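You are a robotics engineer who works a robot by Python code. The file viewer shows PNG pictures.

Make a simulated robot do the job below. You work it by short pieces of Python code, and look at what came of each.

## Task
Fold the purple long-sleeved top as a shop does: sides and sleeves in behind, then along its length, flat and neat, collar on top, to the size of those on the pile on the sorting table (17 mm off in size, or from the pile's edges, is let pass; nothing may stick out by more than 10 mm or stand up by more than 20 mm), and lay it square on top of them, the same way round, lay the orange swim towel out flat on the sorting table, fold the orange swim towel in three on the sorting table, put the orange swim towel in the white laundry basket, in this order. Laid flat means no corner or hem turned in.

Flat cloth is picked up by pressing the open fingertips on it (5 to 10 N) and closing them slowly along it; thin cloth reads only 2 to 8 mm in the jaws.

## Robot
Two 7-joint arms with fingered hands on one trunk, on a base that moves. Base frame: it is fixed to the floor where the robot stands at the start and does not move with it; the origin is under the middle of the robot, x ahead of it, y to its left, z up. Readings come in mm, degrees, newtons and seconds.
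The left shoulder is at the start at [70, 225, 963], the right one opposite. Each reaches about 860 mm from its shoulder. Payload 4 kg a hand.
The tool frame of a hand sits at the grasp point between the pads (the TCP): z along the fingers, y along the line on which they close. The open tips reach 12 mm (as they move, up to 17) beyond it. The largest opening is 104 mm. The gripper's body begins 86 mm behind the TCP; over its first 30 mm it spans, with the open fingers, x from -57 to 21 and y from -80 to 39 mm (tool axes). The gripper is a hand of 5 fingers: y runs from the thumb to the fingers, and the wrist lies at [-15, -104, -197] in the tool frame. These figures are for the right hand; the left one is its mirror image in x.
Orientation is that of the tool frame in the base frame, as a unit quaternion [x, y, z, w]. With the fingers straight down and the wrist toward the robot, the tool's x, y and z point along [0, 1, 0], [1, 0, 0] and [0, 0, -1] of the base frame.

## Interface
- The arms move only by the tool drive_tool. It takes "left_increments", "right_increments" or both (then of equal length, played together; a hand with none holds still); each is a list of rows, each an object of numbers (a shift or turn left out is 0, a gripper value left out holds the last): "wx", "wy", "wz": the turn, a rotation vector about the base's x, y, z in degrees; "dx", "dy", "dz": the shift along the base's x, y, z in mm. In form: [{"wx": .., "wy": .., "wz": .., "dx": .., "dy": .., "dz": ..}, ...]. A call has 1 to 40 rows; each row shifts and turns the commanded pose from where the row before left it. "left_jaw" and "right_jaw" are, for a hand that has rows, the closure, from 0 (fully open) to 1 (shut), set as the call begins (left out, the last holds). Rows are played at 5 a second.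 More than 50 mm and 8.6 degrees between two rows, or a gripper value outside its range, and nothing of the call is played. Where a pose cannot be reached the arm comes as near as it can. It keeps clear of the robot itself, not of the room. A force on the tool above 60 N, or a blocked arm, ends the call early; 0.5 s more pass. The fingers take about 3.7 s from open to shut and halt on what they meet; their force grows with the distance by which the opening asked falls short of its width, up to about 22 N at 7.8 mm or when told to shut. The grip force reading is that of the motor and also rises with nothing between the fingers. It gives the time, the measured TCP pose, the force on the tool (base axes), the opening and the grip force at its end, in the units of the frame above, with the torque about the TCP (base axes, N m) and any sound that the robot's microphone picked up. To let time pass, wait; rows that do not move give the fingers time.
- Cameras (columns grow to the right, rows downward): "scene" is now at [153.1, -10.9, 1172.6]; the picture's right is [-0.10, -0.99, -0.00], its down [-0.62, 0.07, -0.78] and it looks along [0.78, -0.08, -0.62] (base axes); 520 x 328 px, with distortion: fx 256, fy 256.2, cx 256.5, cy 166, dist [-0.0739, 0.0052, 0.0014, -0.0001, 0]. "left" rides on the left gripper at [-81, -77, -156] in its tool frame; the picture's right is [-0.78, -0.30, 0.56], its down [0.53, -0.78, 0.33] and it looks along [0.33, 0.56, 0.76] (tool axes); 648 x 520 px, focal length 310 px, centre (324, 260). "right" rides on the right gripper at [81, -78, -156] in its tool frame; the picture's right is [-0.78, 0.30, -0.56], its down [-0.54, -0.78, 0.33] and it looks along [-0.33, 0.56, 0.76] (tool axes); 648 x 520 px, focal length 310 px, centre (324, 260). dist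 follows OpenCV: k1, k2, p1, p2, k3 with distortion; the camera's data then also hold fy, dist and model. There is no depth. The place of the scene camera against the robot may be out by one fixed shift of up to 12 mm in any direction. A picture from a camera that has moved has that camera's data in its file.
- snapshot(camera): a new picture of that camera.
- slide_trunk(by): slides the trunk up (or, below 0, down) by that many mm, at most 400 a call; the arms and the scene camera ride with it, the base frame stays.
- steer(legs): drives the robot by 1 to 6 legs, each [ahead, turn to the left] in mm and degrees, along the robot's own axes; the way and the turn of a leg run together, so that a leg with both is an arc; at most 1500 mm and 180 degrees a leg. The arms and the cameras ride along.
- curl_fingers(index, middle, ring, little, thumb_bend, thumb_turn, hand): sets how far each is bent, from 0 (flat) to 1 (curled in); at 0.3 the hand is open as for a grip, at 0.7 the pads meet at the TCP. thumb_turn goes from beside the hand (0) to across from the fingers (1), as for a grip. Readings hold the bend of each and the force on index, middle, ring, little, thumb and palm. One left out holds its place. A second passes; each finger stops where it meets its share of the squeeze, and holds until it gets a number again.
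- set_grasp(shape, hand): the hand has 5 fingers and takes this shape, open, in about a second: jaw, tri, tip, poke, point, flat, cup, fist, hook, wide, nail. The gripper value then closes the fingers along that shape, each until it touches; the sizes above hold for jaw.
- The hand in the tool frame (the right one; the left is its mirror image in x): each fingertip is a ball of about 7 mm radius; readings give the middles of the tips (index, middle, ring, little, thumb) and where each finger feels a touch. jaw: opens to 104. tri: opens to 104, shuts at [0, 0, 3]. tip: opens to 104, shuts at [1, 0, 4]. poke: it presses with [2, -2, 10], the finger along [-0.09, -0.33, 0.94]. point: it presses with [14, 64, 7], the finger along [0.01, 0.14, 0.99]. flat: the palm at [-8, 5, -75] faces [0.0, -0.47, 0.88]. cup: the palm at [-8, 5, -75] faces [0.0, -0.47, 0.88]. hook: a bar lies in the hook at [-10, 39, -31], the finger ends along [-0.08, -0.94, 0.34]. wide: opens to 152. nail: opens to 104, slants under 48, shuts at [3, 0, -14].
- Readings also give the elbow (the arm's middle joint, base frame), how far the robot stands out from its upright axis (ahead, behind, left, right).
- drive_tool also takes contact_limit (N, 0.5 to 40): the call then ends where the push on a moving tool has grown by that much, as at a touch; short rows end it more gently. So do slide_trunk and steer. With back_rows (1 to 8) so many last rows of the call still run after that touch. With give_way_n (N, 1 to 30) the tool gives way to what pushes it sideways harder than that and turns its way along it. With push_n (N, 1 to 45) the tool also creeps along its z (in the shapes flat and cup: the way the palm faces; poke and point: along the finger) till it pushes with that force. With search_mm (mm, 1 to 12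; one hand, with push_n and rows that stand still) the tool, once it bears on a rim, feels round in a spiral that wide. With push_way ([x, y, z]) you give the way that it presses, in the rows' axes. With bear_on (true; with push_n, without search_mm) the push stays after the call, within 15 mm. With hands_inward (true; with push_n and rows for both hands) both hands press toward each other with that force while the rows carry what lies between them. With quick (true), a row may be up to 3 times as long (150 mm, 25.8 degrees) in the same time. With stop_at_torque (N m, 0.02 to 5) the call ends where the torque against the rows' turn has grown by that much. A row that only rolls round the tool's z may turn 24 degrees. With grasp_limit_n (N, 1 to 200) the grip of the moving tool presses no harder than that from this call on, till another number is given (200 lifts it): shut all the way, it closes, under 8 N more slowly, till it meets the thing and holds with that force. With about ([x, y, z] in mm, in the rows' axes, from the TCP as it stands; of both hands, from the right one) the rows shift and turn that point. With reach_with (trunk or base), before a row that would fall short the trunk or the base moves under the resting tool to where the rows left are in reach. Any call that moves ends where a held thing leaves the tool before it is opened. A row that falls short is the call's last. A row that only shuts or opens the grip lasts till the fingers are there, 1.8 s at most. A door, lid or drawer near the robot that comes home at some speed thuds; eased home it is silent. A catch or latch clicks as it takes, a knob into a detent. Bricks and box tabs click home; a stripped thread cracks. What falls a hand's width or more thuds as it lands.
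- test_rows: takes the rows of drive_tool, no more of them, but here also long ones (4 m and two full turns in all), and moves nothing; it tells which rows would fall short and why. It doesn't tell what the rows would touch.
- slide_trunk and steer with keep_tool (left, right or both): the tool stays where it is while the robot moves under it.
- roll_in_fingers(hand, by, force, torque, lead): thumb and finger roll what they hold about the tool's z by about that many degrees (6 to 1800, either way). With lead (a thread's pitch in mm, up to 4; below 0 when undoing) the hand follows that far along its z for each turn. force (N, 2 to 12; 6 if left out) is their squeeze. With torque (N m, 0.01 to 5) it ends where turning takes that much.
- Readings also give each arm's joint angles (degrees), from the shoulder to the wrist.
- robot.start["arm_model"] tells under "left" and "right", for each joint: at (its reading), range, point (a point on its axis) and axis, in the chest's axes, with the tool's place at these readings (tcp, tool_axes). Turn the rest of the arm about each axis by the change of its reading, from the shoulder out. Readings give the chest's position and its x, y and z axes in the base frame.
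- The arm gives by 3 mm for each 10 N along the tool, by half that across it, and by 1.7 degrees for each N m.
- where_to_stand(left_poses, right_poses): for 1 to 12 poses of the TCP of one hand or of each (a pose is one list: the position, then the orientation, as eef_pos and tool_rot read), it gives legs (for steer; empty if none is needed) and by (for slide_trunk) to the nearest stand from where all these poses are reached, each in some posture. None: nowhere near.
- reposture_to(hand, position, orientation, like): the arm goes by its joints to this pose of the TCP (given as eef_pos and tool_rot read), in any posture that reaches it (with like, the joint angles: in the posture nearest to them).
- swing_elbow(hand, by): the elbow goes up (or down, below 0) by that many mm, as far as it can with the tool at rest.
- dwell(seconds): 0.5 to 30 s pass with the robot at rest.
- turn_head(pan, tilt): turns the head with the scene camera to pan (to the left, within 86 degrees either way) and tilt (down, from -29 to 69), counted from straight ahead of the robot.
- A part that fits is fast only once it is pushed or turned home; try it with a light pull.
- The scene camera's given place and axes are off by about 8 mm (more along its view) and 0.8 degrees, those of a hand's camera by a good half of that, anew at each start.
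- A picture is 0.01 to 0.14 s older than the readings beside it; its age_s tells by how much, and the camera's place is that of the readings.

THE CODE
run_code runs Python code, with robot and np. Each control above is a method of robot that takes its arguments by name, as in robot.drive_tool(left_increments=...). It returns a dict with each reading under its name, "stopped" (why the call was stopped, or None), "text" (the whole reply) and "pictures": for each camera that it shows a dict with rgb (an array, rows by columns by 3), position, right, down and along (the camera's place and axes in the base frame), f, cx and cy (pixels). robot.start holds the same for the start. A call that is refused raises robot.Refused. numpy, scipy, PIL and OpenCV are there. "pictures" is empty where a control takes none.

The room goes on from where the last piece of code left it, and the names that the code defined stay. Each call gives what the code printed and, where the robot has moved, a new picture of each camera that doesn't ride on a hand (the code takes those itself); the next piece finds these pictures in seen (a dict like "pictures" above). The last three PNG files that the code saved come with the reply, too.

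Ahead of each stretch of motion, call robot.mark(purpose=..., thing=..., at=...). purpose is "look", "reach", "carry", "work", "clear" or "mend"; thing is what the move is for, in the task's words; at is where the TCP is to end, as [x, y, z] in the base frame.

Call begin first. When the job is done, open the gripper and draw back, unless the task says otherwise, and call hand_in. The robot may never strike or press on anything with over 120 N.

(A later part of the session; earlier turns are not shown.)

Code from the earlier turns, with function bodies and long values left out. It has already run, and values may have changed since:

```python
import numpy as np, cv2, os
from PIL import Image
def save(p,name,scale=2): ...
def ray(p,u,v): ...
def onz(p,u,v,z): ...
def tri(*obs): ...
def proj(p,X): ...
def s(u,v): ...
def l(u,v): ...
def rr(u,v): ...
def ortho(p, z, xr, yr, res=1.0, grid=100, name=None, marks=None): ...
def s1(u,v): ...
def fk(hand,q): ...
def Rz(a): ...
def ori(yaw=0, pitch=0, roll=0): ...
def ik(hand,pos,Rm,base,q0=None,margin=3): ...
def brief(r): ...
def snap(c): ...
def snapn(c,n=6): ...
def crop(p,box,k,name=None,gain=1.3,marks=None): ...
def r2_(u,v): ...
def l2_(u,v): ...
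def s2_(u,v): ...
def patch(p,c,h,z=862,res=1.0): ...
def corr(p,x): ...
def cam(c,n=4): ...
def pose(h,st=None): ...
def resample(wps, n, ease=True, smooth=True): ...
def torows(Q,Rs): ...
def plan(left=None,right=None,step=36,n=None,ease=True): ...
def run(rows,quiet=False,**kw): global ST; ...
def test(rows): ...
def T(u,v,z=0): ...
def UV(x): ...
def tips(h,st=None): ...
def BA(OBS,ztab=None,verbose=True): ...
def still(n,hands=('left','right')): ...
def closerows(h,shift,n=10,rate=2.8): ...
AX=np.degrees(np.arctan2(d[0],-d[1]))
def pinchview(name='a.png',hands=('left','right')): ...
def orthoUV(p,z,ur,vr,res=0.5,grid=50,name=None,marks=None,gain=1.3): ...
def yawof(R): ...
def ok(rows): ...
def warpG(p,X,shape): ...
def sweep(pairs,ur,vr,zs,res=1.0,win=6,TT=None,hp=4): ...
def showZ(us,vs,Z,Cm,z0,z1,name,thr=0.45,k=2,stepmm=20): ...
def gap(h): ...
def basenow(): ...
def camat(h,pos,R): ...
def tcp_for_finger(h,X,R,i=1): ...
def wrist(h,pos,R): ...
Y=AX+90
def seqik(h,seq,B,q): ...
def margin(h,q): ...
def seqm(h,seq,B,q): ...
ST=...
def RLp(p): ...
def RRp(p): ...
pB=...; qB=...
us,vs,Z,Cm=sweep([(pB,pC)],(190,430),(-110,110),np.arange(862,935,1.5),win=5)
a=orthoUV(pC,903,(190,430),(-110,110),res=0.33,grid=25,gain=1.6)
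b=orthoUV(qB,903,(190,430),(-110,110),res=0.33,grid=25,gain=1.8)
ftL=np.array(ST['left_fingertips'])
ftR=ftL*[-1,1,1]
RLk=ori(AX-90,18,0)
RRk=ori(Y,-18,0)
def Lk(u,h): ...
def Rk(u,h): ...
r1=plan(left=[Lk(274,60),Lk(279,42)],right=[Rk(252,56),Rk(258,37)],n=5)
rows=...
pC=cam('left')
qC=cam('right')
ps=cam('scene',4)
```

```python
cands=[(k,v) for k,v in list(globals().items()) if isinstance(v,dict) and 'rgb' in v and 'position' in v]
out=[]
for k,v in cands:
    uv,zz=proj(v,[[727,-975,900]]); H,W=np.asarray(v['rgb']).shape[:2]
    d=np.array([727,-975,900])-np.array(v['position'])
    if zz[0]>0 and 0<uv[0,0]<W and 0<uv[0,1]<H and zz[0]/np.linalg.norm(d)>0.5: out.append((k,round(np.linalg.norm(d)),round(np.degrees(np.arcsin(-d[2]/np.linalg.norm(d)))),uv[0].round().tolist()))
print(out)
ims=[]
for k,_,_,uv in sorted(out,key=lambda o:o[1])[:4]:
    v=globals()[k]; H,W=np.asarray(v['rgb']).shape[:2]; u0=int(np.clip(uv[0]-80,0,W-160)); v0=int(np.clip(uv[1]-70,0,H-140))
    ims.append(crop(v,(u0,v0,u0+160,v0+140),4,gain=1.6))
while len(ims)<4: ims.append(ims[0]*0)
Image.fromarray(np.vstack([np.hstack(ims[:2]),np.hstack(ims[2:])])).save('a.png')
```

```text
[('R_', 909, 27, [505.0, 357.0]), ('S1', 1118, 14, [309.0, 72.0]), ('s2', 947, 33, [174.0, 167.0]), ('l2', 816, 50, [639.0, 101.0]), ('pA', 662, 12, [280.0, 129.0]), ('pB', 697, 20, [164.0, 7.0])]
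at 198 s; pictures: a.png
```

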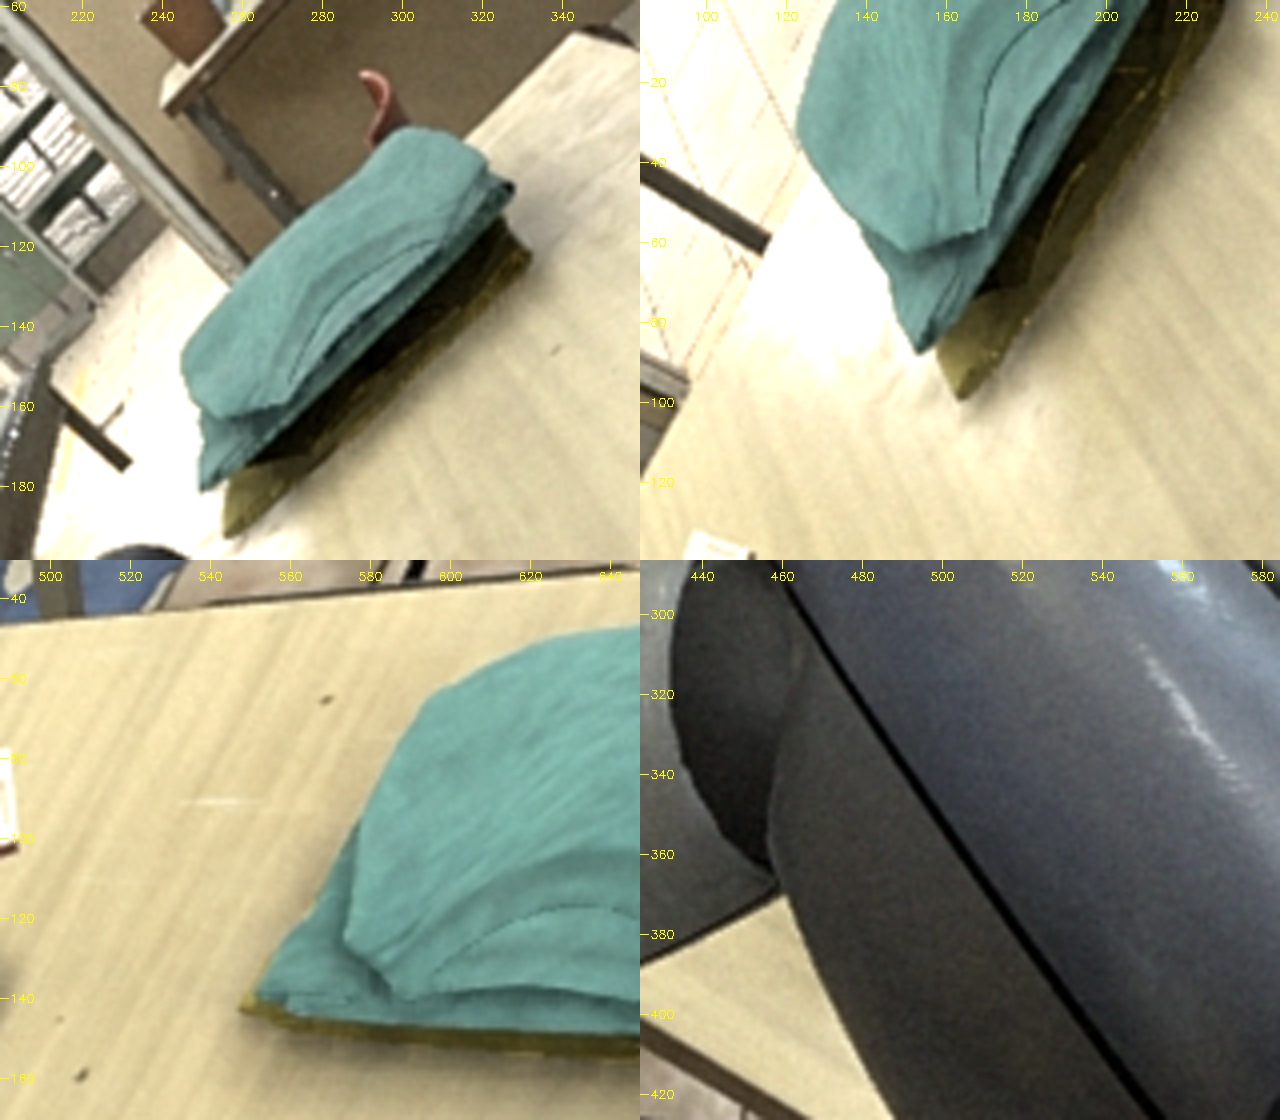

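```python
RLb=ori(Y+12,-40,-18); RRb=ori(Y-12,-40,18)
cl=camat('left',T(250,-54,900),RLb)['position']; cr=camat('right',T(250,33,900),RRb)['position']; print(UV(cl),UV(cr),np.linalg.norm(cl-cr))
q1=qC
rows=plan(left=[(T(285,-140,1005),ori(-5,0,0)),(T(240,-120,995),ori(50,-16,-10)),(T(205,-80,975),RLb)],
          right=[(T(330,70,1000),ori(Y-4,-18,6)),(T(260,72,995),ori(Y-8,-30,13)),(T(205,58,975),RRb)],n=26)
if ok(rows):
    run(rows,left_jaw=0.38,right_jaw=0.38)
    pC=cam('left'); qC=cam('right'); ps=cam('scene',4)
    Image.fromarray(np.hstack([np.clip(x['rgb']*1.4,0,255).astype(np.uint8) for x in (pC,qC)])).save('a.png')
    print(ST['left_fingertips'],ST['right_fingertips'])
```

```text
[193.4 -36.6] [193.4  15.6] 52.102180113358635
t 203.9 stop None base [274.2, -424.8, 27.5] chest [275.3, -426.6, 1205.0]
  left [ 761.6 -241.9  975.3] [-0.083, 0.925, -0.335, 0.157] F [ 0.2  0.3 -0.9] w 63.8 gf 0.1 ff [0.1, 0.0, 0.0, 0.0, 0.0, 0.0] q [96, 17, -101, 98, 83, -71, 160]
  right [ 897.5 -262.6  975.3] [0.218, 0.904, -0.305, -0.205] F [0.8 0.2 2.3] w 62.8 gf 0.0 ff [0.1, 0.1, 0.1, 0.1, 0.0, 0.0] q [85, 4, -72, 18, 83, -99, -16]
[[-5.9, 38.8, 4.5], [10.3, 38.7, 5.6], [27.2, 40.0, 0.1], [42.2, 42.3, -12.1], [0.1, -39.6, 2.7]] [[6.2, 38.4, 4.2], [-11.6, 39.6, 4.6], [-28.1, 39.7, 0.2], [-41.3, 41.7, -13.0], [-0.5, -39.9, 3.3]]
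at 204 s; pictures: scene, a.png
```

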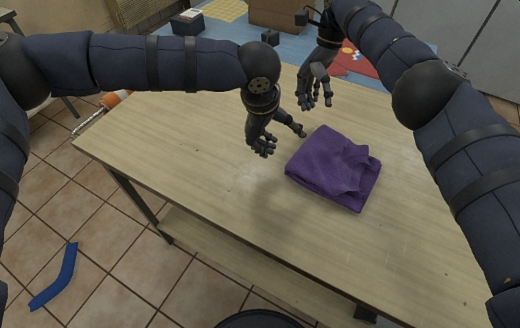

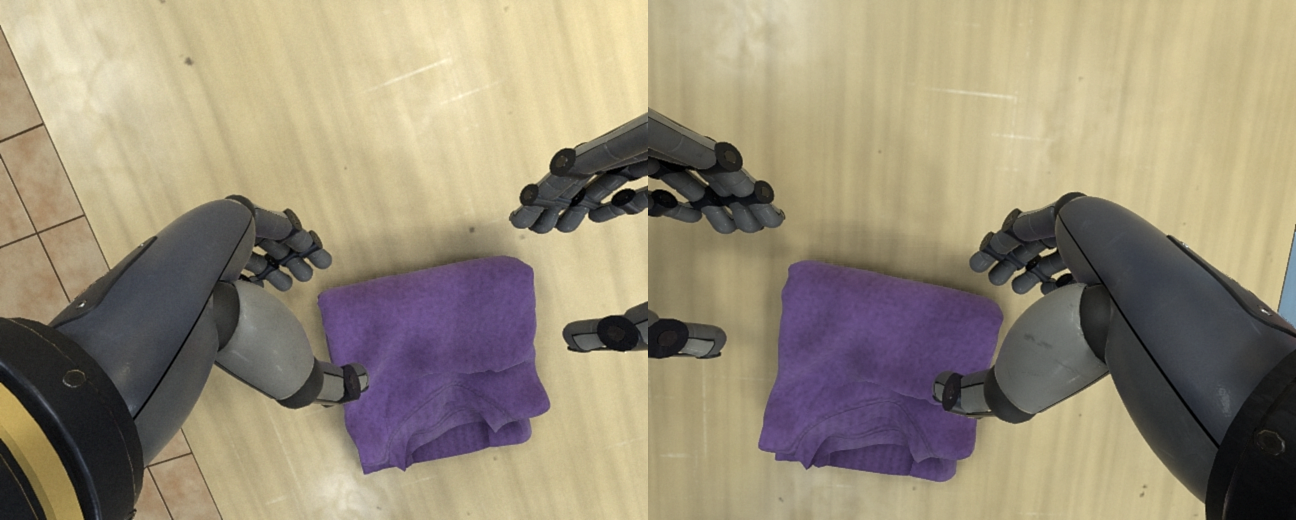

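```python
us,vs,Z,Cm=sweep([(pC,qC),(q1,qC),(q1,pC)],(190,440),(-115,115),np.arange(860,930,1.0),win=4)
showZ(us,vs,Z,Cm,861.5,921.5,'a.png',thr=0.25,k=4,stepmm=12)
us2,vs2,Z2,Cm2=sweep([(pC,qC)],(190,440),(-115,115),np.arange(860,930,1.0),win=4)
showZ(us2,vs2,Z2,Cm2,861.5,921.5,'c.png',thr=0.35,k=4,stepmm=12)
Image.fromarray(np.hstack([orthoUV(x,885,(180,440),(-120,120),res=0.4,grid=25,gain=1.5) for x in (pC,qC)])).save('b.png')
print([np.r_[UV(x['position']),x['position'][2]].round() for x in (pC,qC,q1)])
```

```text
[array([ 148.,  -65., 1163.]), array([ 152.,   40., 1155.]), array([ 455.,  -28., 1147.])]
at 204 s; pictures: a.png, c.png, b.png
```

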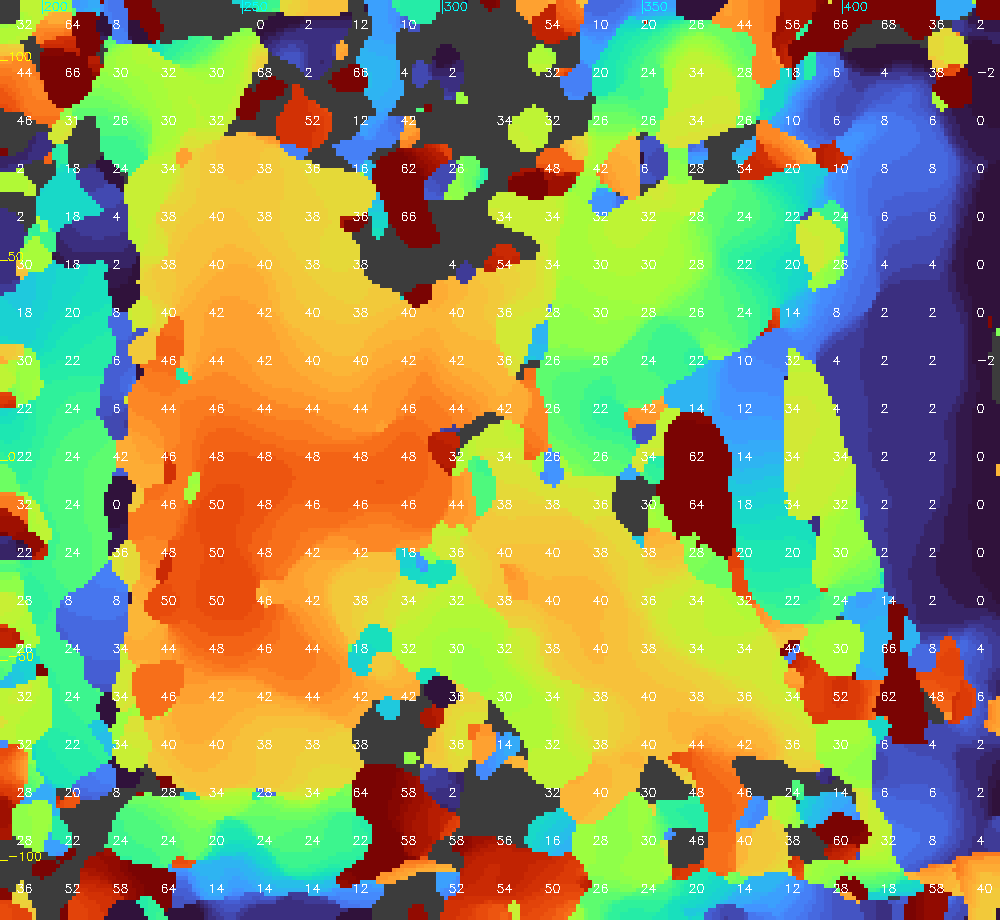

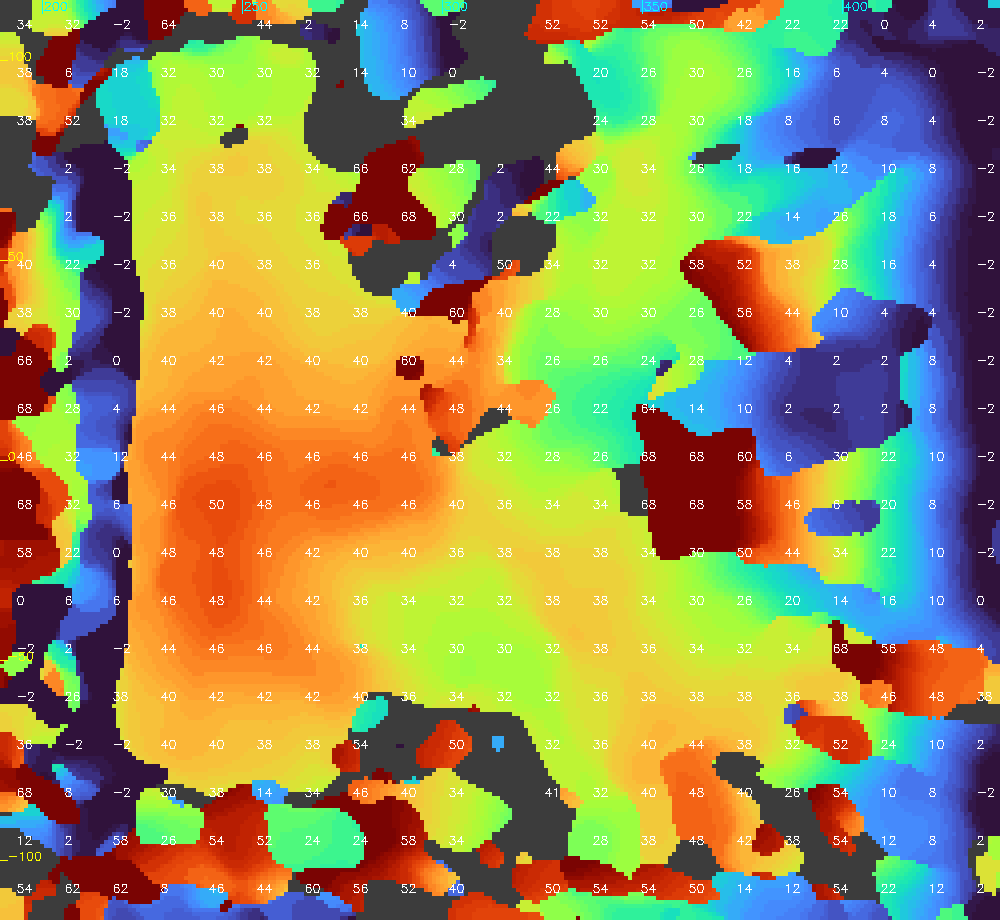

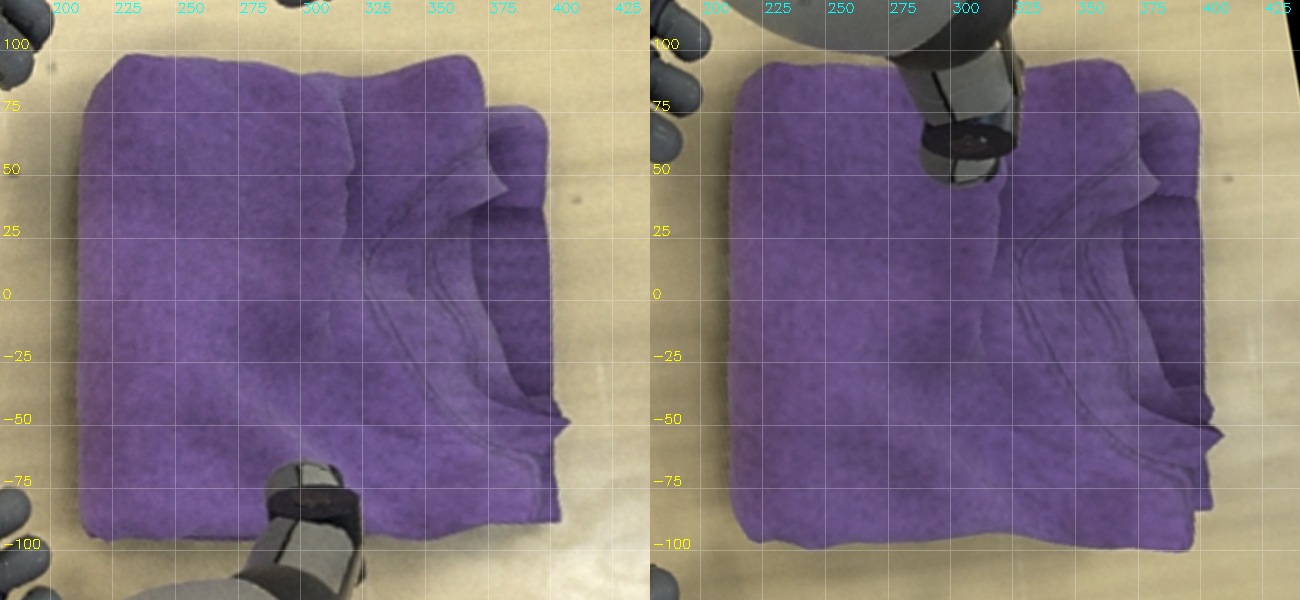

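```python
ftL=np.array(ST['left_fingertips']); ftR=np.array(ST['right_fingertips'])
RLb=ori(Y+10,-38,-20); RRb=ori(Y-10,-38,20)
def rel(ft,R):
    d=ft@R.T; return np.c_[UV(d+T(0,0,0)),d[:,2]]
print(rel(ftL,RLb).round(1)); print(rel(ftR,RRb).round(1))
zL=869.8-rel(ftL,RLb)[:4,2].min(); zR=869.8-rel(ftR,RRb)[:4,2].min(); print(zL,zR)
uL0=201-rel(ftL,RLb)[2,0]; uR0=202-rel(ftR,RRb)[2,0]; print(uL0,uR0)
cl=camat('left',T(uL0,-52,zL),RLb)['position']; cr=camat('right',T(uR0,33,zR),RRb)['position']; print(np.linalg.norm(cl-cr))
r1=plan(left=[(T(uL0-4,-56,zL+25),RLb),(T(uL0,-52,zL),RLb)],right=[(T(uR0-4,37,zR+25),RRb),(T(uR0,33,zR),RRb)],n=7)
print(ok(r1))
```

```text
[[-30.    1.9 -25.6]
 [-23.4 -12.  -30.7]
 [-20.9 -29.6 -32. ]
 [-23.4 -48.6 -28.5]
 [ 32.1   6.5  22.4]]
[[-30.   -2.1 -25.1]
 [-24.1  13.7 -30.9]
 [-20.3  30.3 -32.2]
 [-23.7  48.1 -27.2]
 [ 32.8  -6.5  22. ]]
901.8313307862808 901.9632451285112
221.91169044407766 222.29435252410093
56.09395303144755
True
at 204 s; pictures: scene
```

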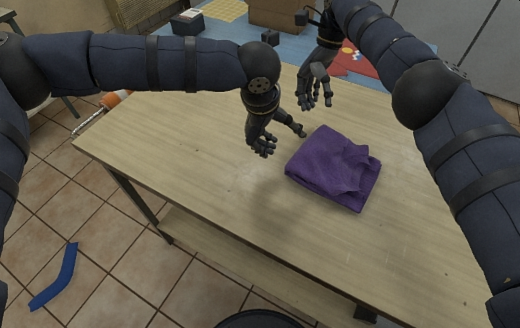

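```python
robot.mark(purpose='reach',thing='purple long-sleeved top',at=T(250,-55,900).tolist())
if ok(r1):
    run(r1,quiet=True); p0=cam('left'); q0=cam('right')
    print(UV(tips('left')).round(),tips('left')[:,2].round(1),UV(tips('right')).round(),tips('right')[:,2].round(1),ST['left_ft_force'],ST['right_ft_force'])
    r2=plan(left=[(T(uL0+14,-59,zL),RLb),(T(uL0+24,-55,zL+2),RLb)],right=[(T(uR0+14,40,zR),RRb),(T(uR0+24,36,zR+2),RRb)],n=7,ease=False)
    if ok(r2):
        run(r2)
    pC=cam('left'); qC=cam('right'); ps=cam('scene',4)
    Image.fromarray(np.vstack([np.hstack([crop(x,(180,170,600,520) if i==0 else (50,170,470,520),2,gain=1.6) for i,x in enumerate(y)]) for y in ((p0,q0),(pC,qC))])).save('a.png')
    crop(ps,(250,100,400,225),7,'s.png',gain=1.5)
```

```text
[[ 191.  -50.]
 [ 198.  -64.]
 [ 201.  -82.]
 [ 198. -101.]
 [ 253.  -45.]] [875.7 870.7 869.5 873.1 924. ] [[192.  31.]
 [197.  46.]
 [201.  63.]
 [198.  81.]
 [254.  27.]] [876.2 870.4 869.1 874.  923.5] [0.3, 0.1, -1.4] [0.8, 1.2, 2.0]
t 207.5 stop None base [274.2, -424.8, 27.5] chest [275.3, -426.6, 1205.4]
  left [ 780.3 -286.4  903.4] [-0.069, 0.93, -0.317, 0.171] F [ 2.3  1.4 -0.9] w 63.8 gf 0.1 ff [0.0, 0.0, 0.0, 0.1, 0.0, 0.0] q [89, 7, -106, 91, 74, -67, 166]
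  right [ 871.  -300.6  903.6] [0.204, 0.911, -0.289, -0.211] F [1.7 3.3 0.7] w 62.8 gf 0.1 ff [0.1, 0.1, 0.1, 0.1, 0.1, 0.1] q [74, 20, -72, 48, 86, -93, -6]
at 208 s; pictures: scene, a.png, s.png
```

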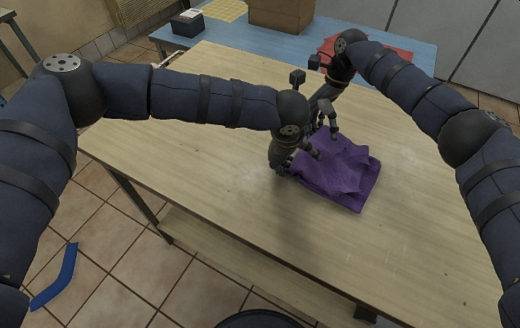

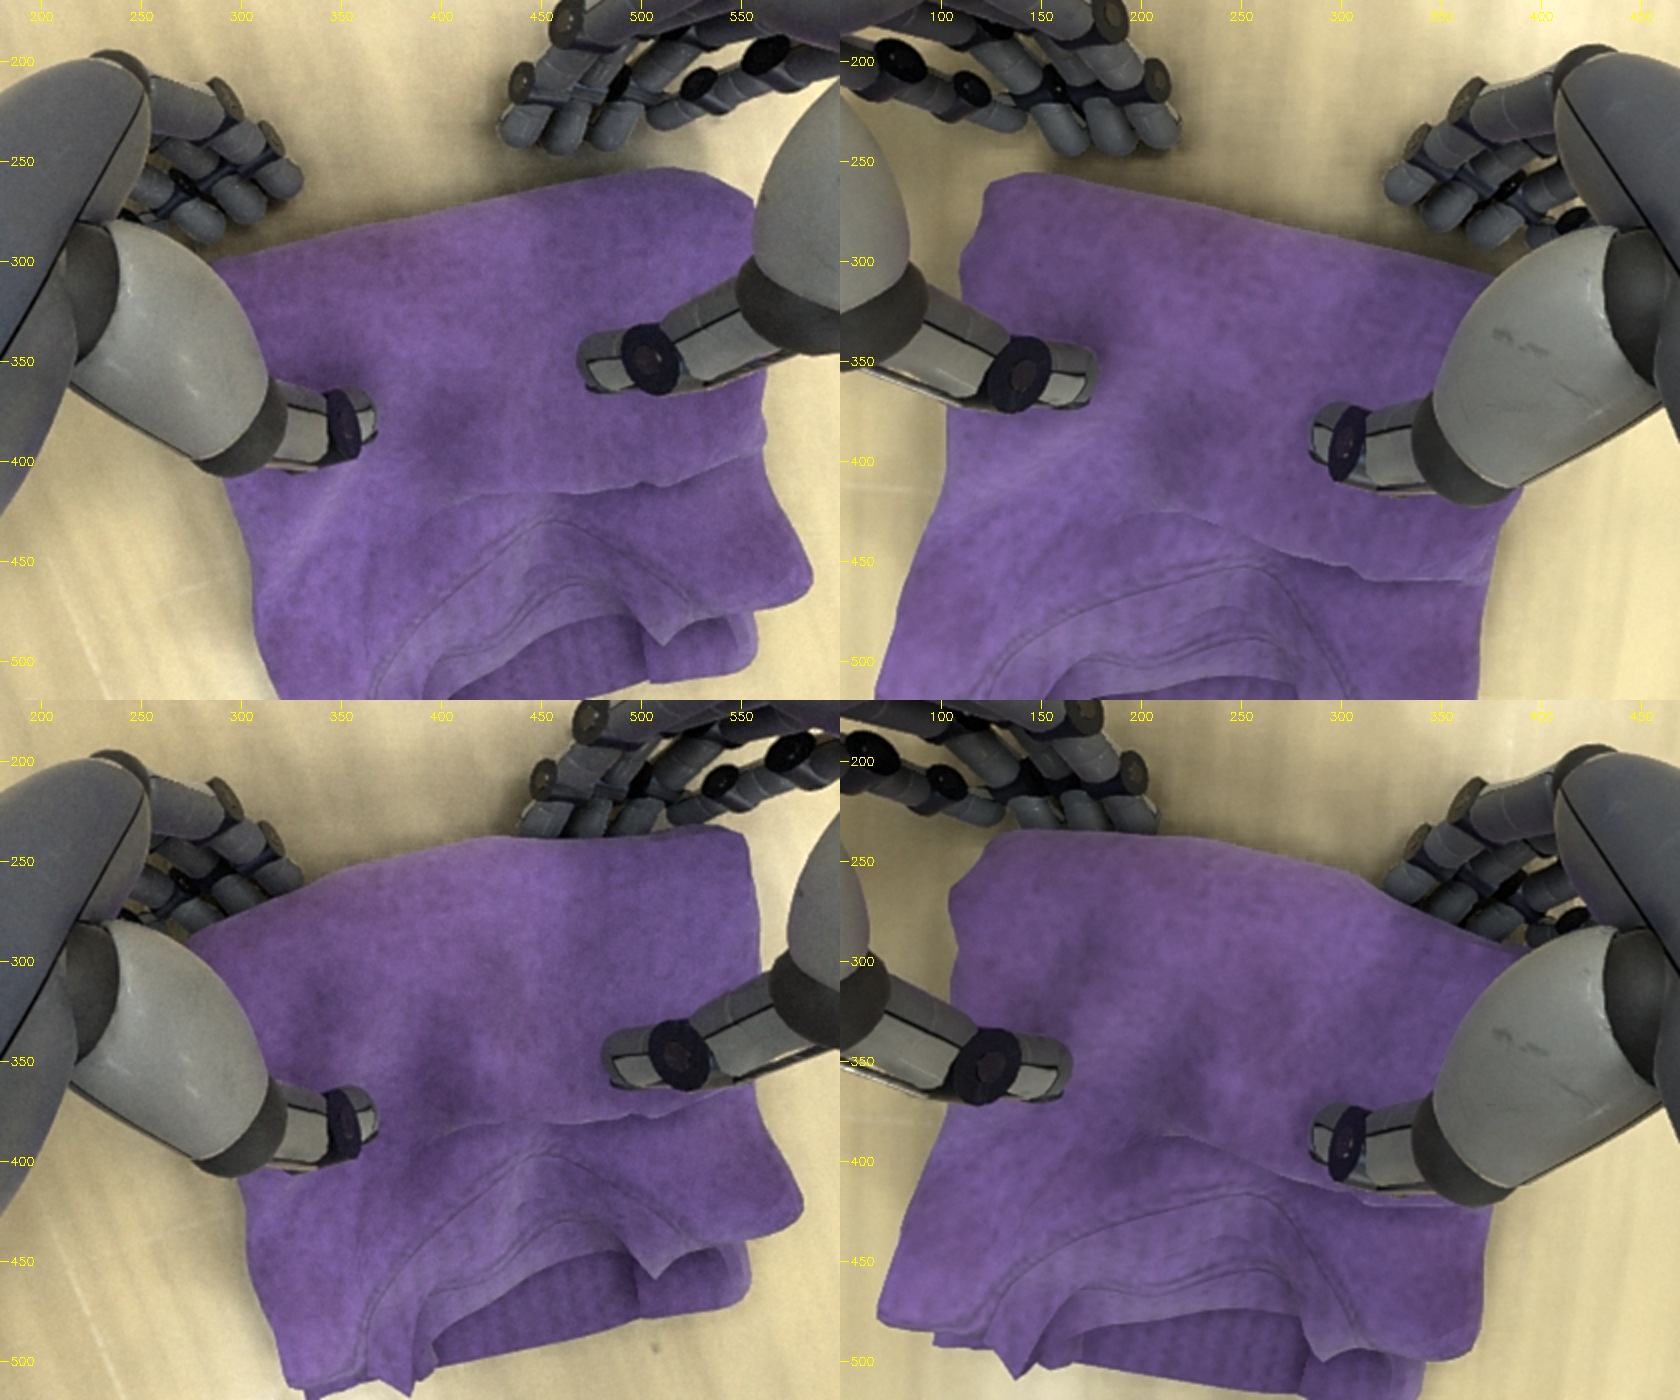

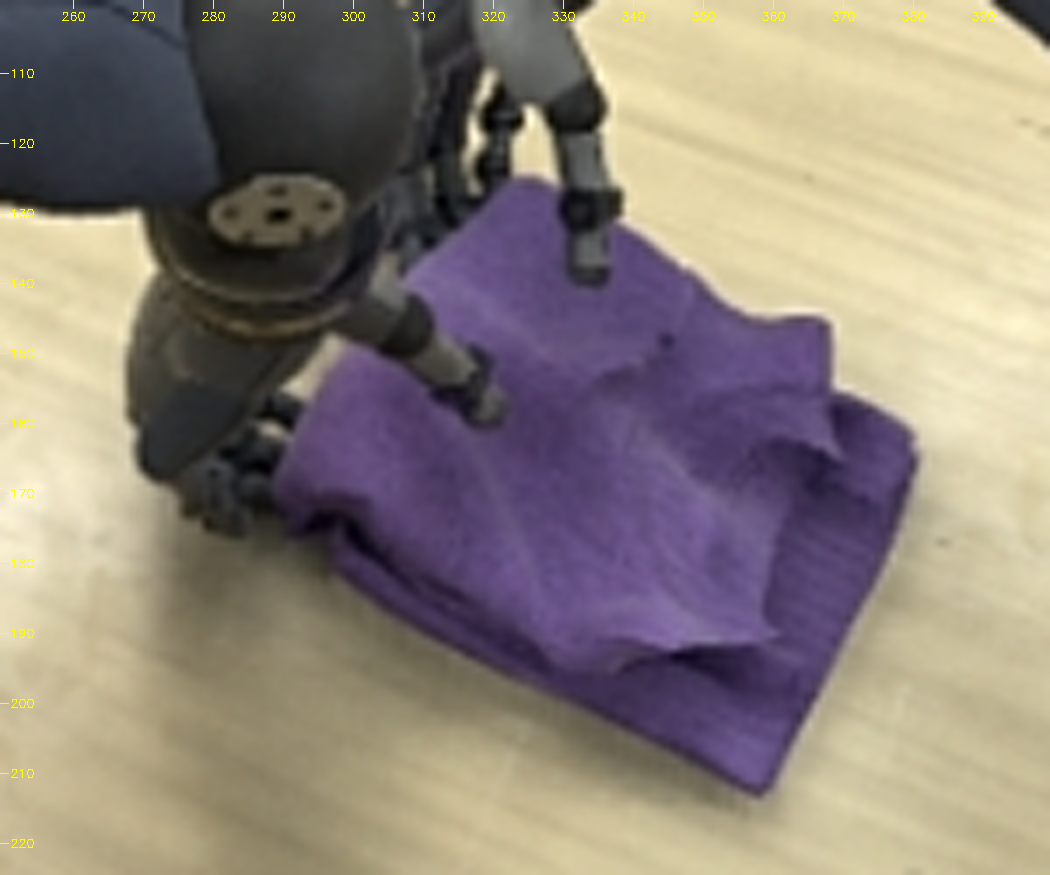

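```python
robot.mark(purpose='work',thing='purple long-sleeved top',at=T(268,-55,937).tolist())
eu_=T(1,0)-T(0,0)
r=[dict(dx=float(-1.6*eu_[0]),dy=float(-1.6*eu_[1]))]*5+[dict(dx=0.0)]*7
run(dict(left_increments=r,right_increments=r),left_jaw=1,right_jaw=1)
print(gap('left'),gap('right'))
pC=cam('left'); qC=cam('right'); ps=cam('scene',4)
Image.fromarray(np.hstack([crop(x,(180,170,600,520) if i==0 else (50,170,470,520),2,gain=1.6) for i,x in enumerate((pC,qC))])).save('a.png')
crop(ps,(250,100,400,225),7,'s.png',gain=1.5)
```

```text
t 210.4 stop None base [274.2, -424.8, 27.5] chest [275.2, -426.2, 1205.4]
  left [ 781.3 -278.1  903.2] [-0.07, 0.93, -0.318, 0.171] F [ 0.4 -0.5 -0.9] w 0.0 gf 21.8 ff [0.0, 0.0, 0.1, 0.0, 0.1, 0.1] q [89, 8, -106, 91, 74, -66, 165]
  right [ 871.6 -292.2  903.9] [0.204, 0.911, -0.29, -0.212] F [1.1 1.5 0.9] w 0.0 gf 21.6 ff [0.1, 0.0, 0.0, 0.0, 0.1, 0.1] q [74, 18, -72, 45, 86, -93, -7]
23.1 16.9
at 211 s; pictures: scene, a.png, s.png
```

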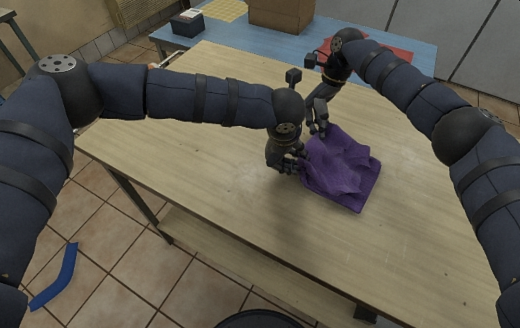

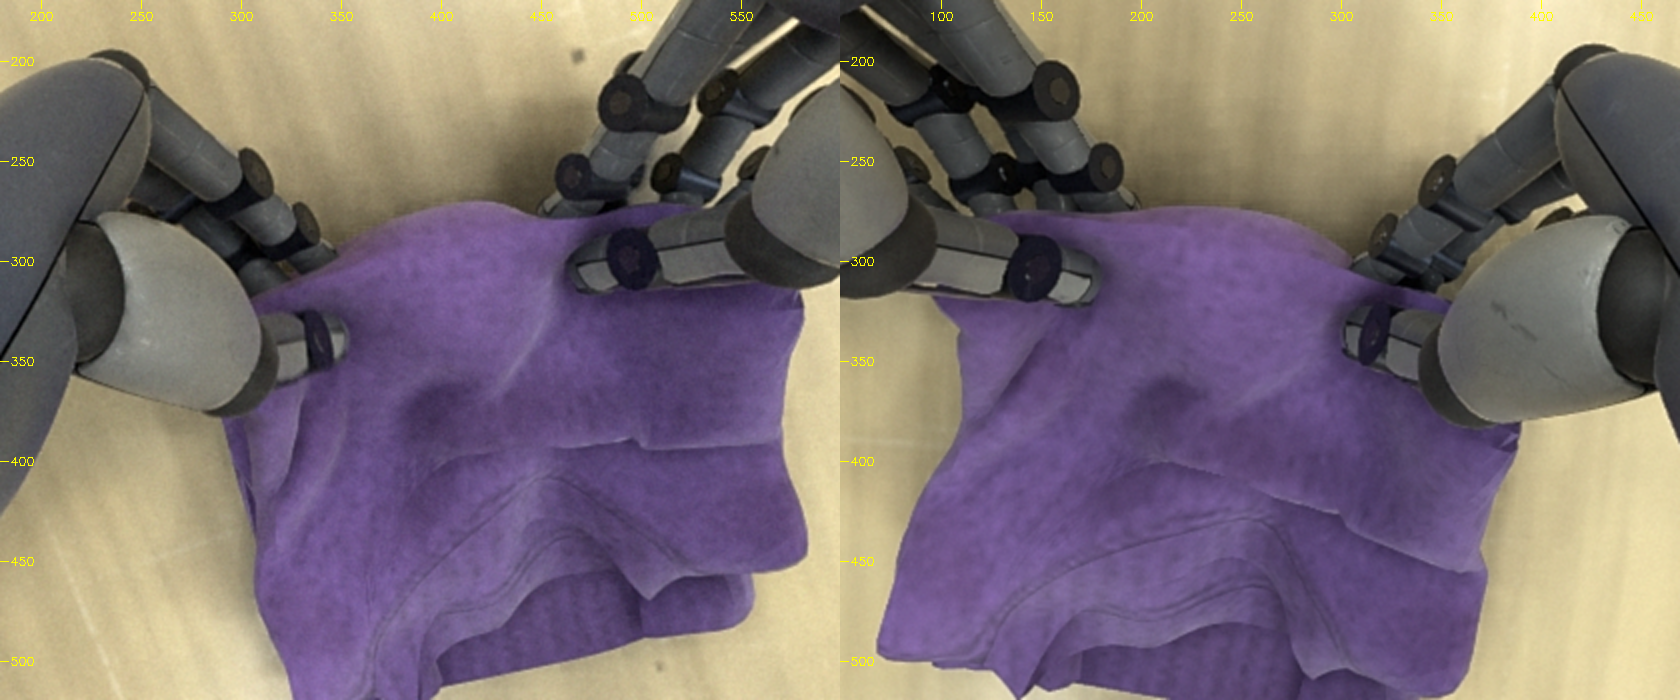

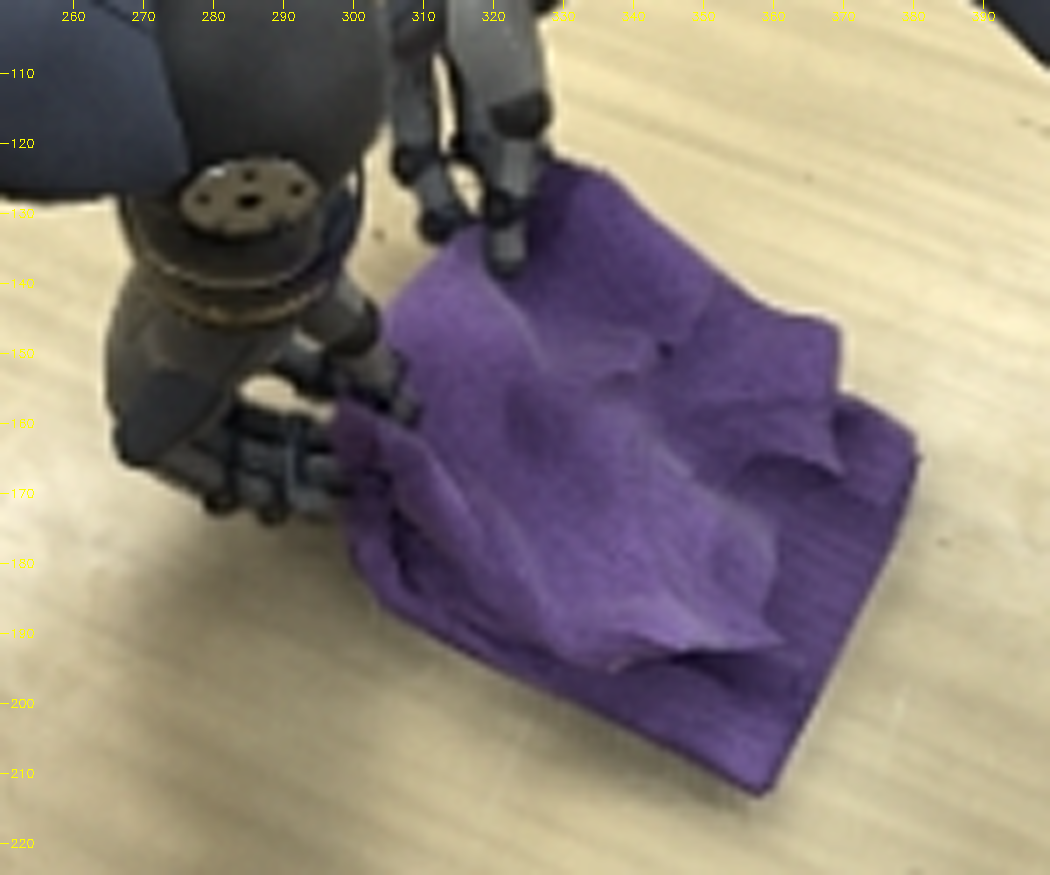

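```python
for h in ('left','right'): print(h,ST[h+'_fingertips'],ST[h+'_bend'],UV(tips(h)).round().tolist(),(tips(h)[:,2]-861.5).round().tolist())
crop(ps,(280,140,345,200),16,'s.png',gain=2.2)
us,vs,Z,Cm=sweep([(pC,qC)],(190,440),(-115,115),np.arange(860,945,1.0),win=4)
showZ(us,vs,Z,Cm,861.5,931.5,'a.png',thr=0.35,k=4,stepmm=12)
```

```text
left [[-6.7, 6.4, 4.6], [11.6, 3.7, 4.8], [27.1, 0.3, -0.4], [42.3, 1.8, -11.5], [0.7, -16.7, 4.7]] [0.68, 0.7, 0.72, 0.72, 0.7, 1.0] [[233.0, -48.0], [242.0, -64.0], [248.0, -79.0], [247.0, -98.0], [254.0, -51.0]] [36.0, 33.0, 34.0, 38.0, 48.0]
right [[6.7, 3.2, 3.8], [-9.7, 3.5, 6.0], [-27.8, 0.4, 0.0], [-42.1, 2.5, -11.7], [1.2, -13.4, 4.2]] [0.69, 0.7, 0.71, 0.72, 0.7, 1.0] [[236.0, 29.0], [243.0, 43.0], [249.0, 61.0], [246.0, 79.0], [251.0, 32.0]] [39.0, 33.0, 35.0, 38.0, 48.0]
at 211 s; pictures: s.png, a.png
```

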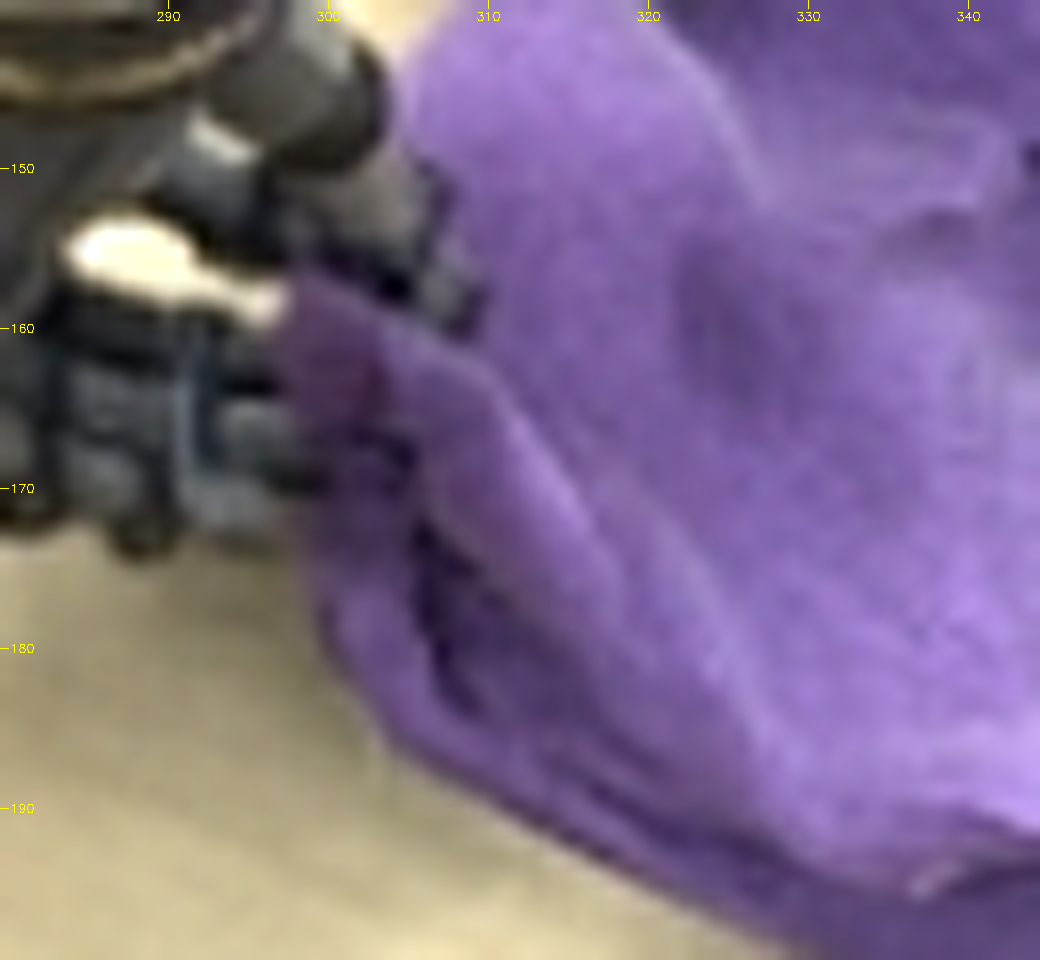

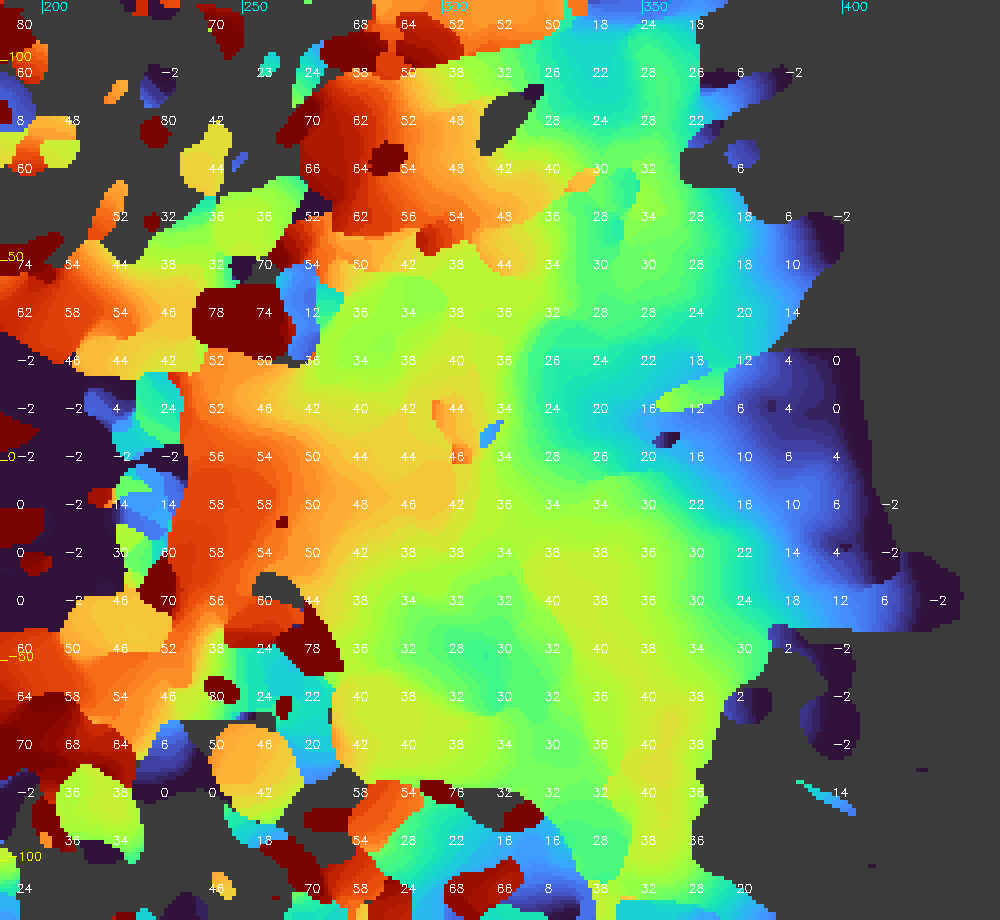

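```python
RLc=ori(Y-4,-22,-20); RRc=ori(Y+4,-22,20)
H0=861.5
cl=camat('left',T(290,-54,H0+82),RLc)['position']; cr=camat('right',T(290,36,H0+82),RRc)['position']; print(np.linalg.norm(cl-cr))
rows=plan(left=[(T(258,-54,H0+66),ori(Y+4,-31,-20)),(T(288,-54,H0+82),RLc)],right=[(T(258,36,H0+66),ori(Y-4,-31,20)),(T(288,36,H0+82),RRc)],n=7)
if ok(rows):
    run(rows); print(gap('left'),gap('right'))
pC=cam('left'); qC=cam('right'); ps=cam('scene',4)
Image.fromarray(np.hstack([crop(x,(180,170,600,520) if i==0 else (50,170,470,520),2,gain=1.6) for i,x in enumerate((pC,qC))])).save('a.png')
crop(ps,(270,100,400,225),8,'s.png',gain=1.8)
```

```text
45.57146550547263
t 215.5 stop None base [274.2, -424.8, 27.5] chest [275.3, -426.5, 1205.2]
  left [ 775.1 -328.   944. ] [0.073, 0.965, -0.203, 0.147] F [ 0.8  0.5 -1. ] w 0.0 gf 21.6 ff [0.0, 0.0, 0.1, 0.1, 0.0, 0.1] q [95, -3, -105, 90, 72, -79, 157]
  right [ 864.3 -341.1  943.5] [0.071, 0.965, -0.18, -0.179] F [0.5 2.1 1.9] w 0.0 gf 22.3 ff [0.0, 0.0, 0.1, 0.0, 0.0, 0.0] q [71, 35, -66, 69, 93, -89, -17]
21.4 14.5
at 215 s; pictures: scene, a.png, s.png
```

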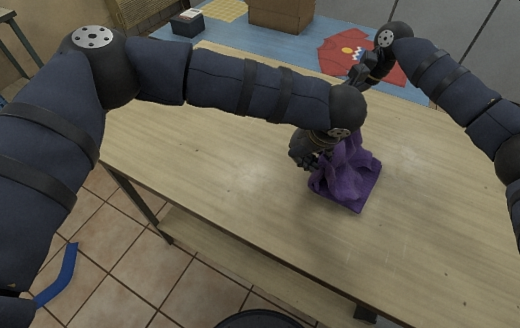

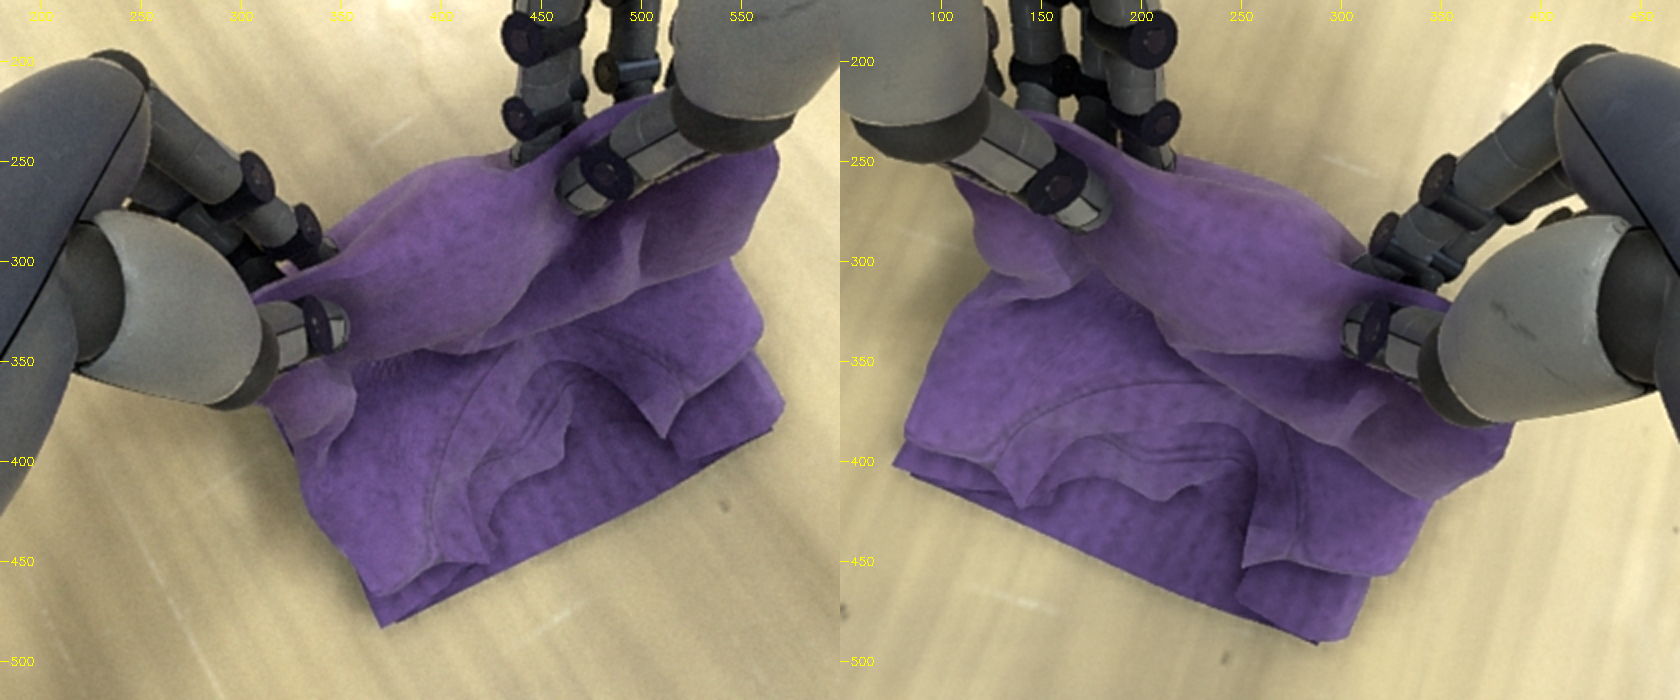

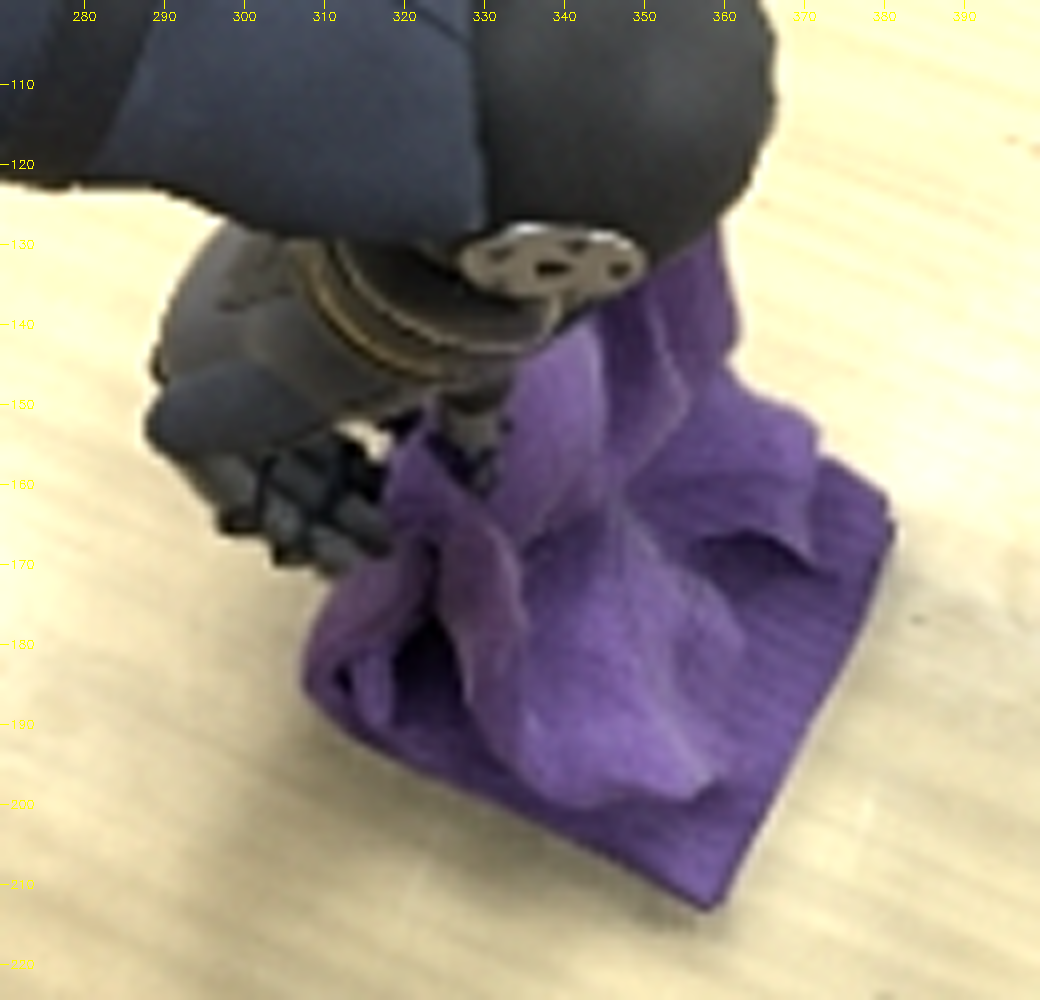

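```python
ev_=T(0,1)-T(0,0)
def onv(p,a,b,v):
    o,d=ray(p,a,b); t=((T(0,v,0)-o)@ev_)/(d@ev_); X=o+d*t; return np.r_[UV(X)[0],X[2]-H0].round()
for nm,a,b,v in (('base bulge',307.5,184,-97),('wall top',317.5,168,-92),('apex',323,154,-85),('top bulge',335,178,-85),('valley',336,196,-92),('hem',358,213,-90)): print(nm,onv(ps,a,b,v))
print(UV(tips('left')).round().tolist(),(tips('left')[:,2]-H0).round().tolist())
us,vs,Z,Cm=sweep([(pC,qC)],(240,440),(-115,115),np.arange(860,975,1.5),win=4)
showZ(us,vs,Z,Cm,861.5,971.5,'a.png',thr=0.4,k=4,stepmm=12)
Image.fromarray(np.hstack([orthoUV(x,925,(240,440),(-120,120),res=0.33,grid=25,gain=1.7) for x in (pC,qC)])).save('b.png')
print([np.r_[UV(x['position']),x['position'][2]-H0].round() for x in (pC,qC)])
```

```text
base bulge [283.  15.]
wall top [293.  84.]
apex [293. 126.]
top bulge [335.  72.]
valley [354.  23.]
hem [414.   3.]
[[284.0, -46.0], [286.0, -63.0], [289.0, -80.0], [285.0, -97.0], [303.0, -52.0]] [78.0, 72.0, 73.0, 80.0, 86.0]
[array([299., -34., 278.]), array([298.,  15., 269.])]
at 215 s; pictures: a.png, b.png
```

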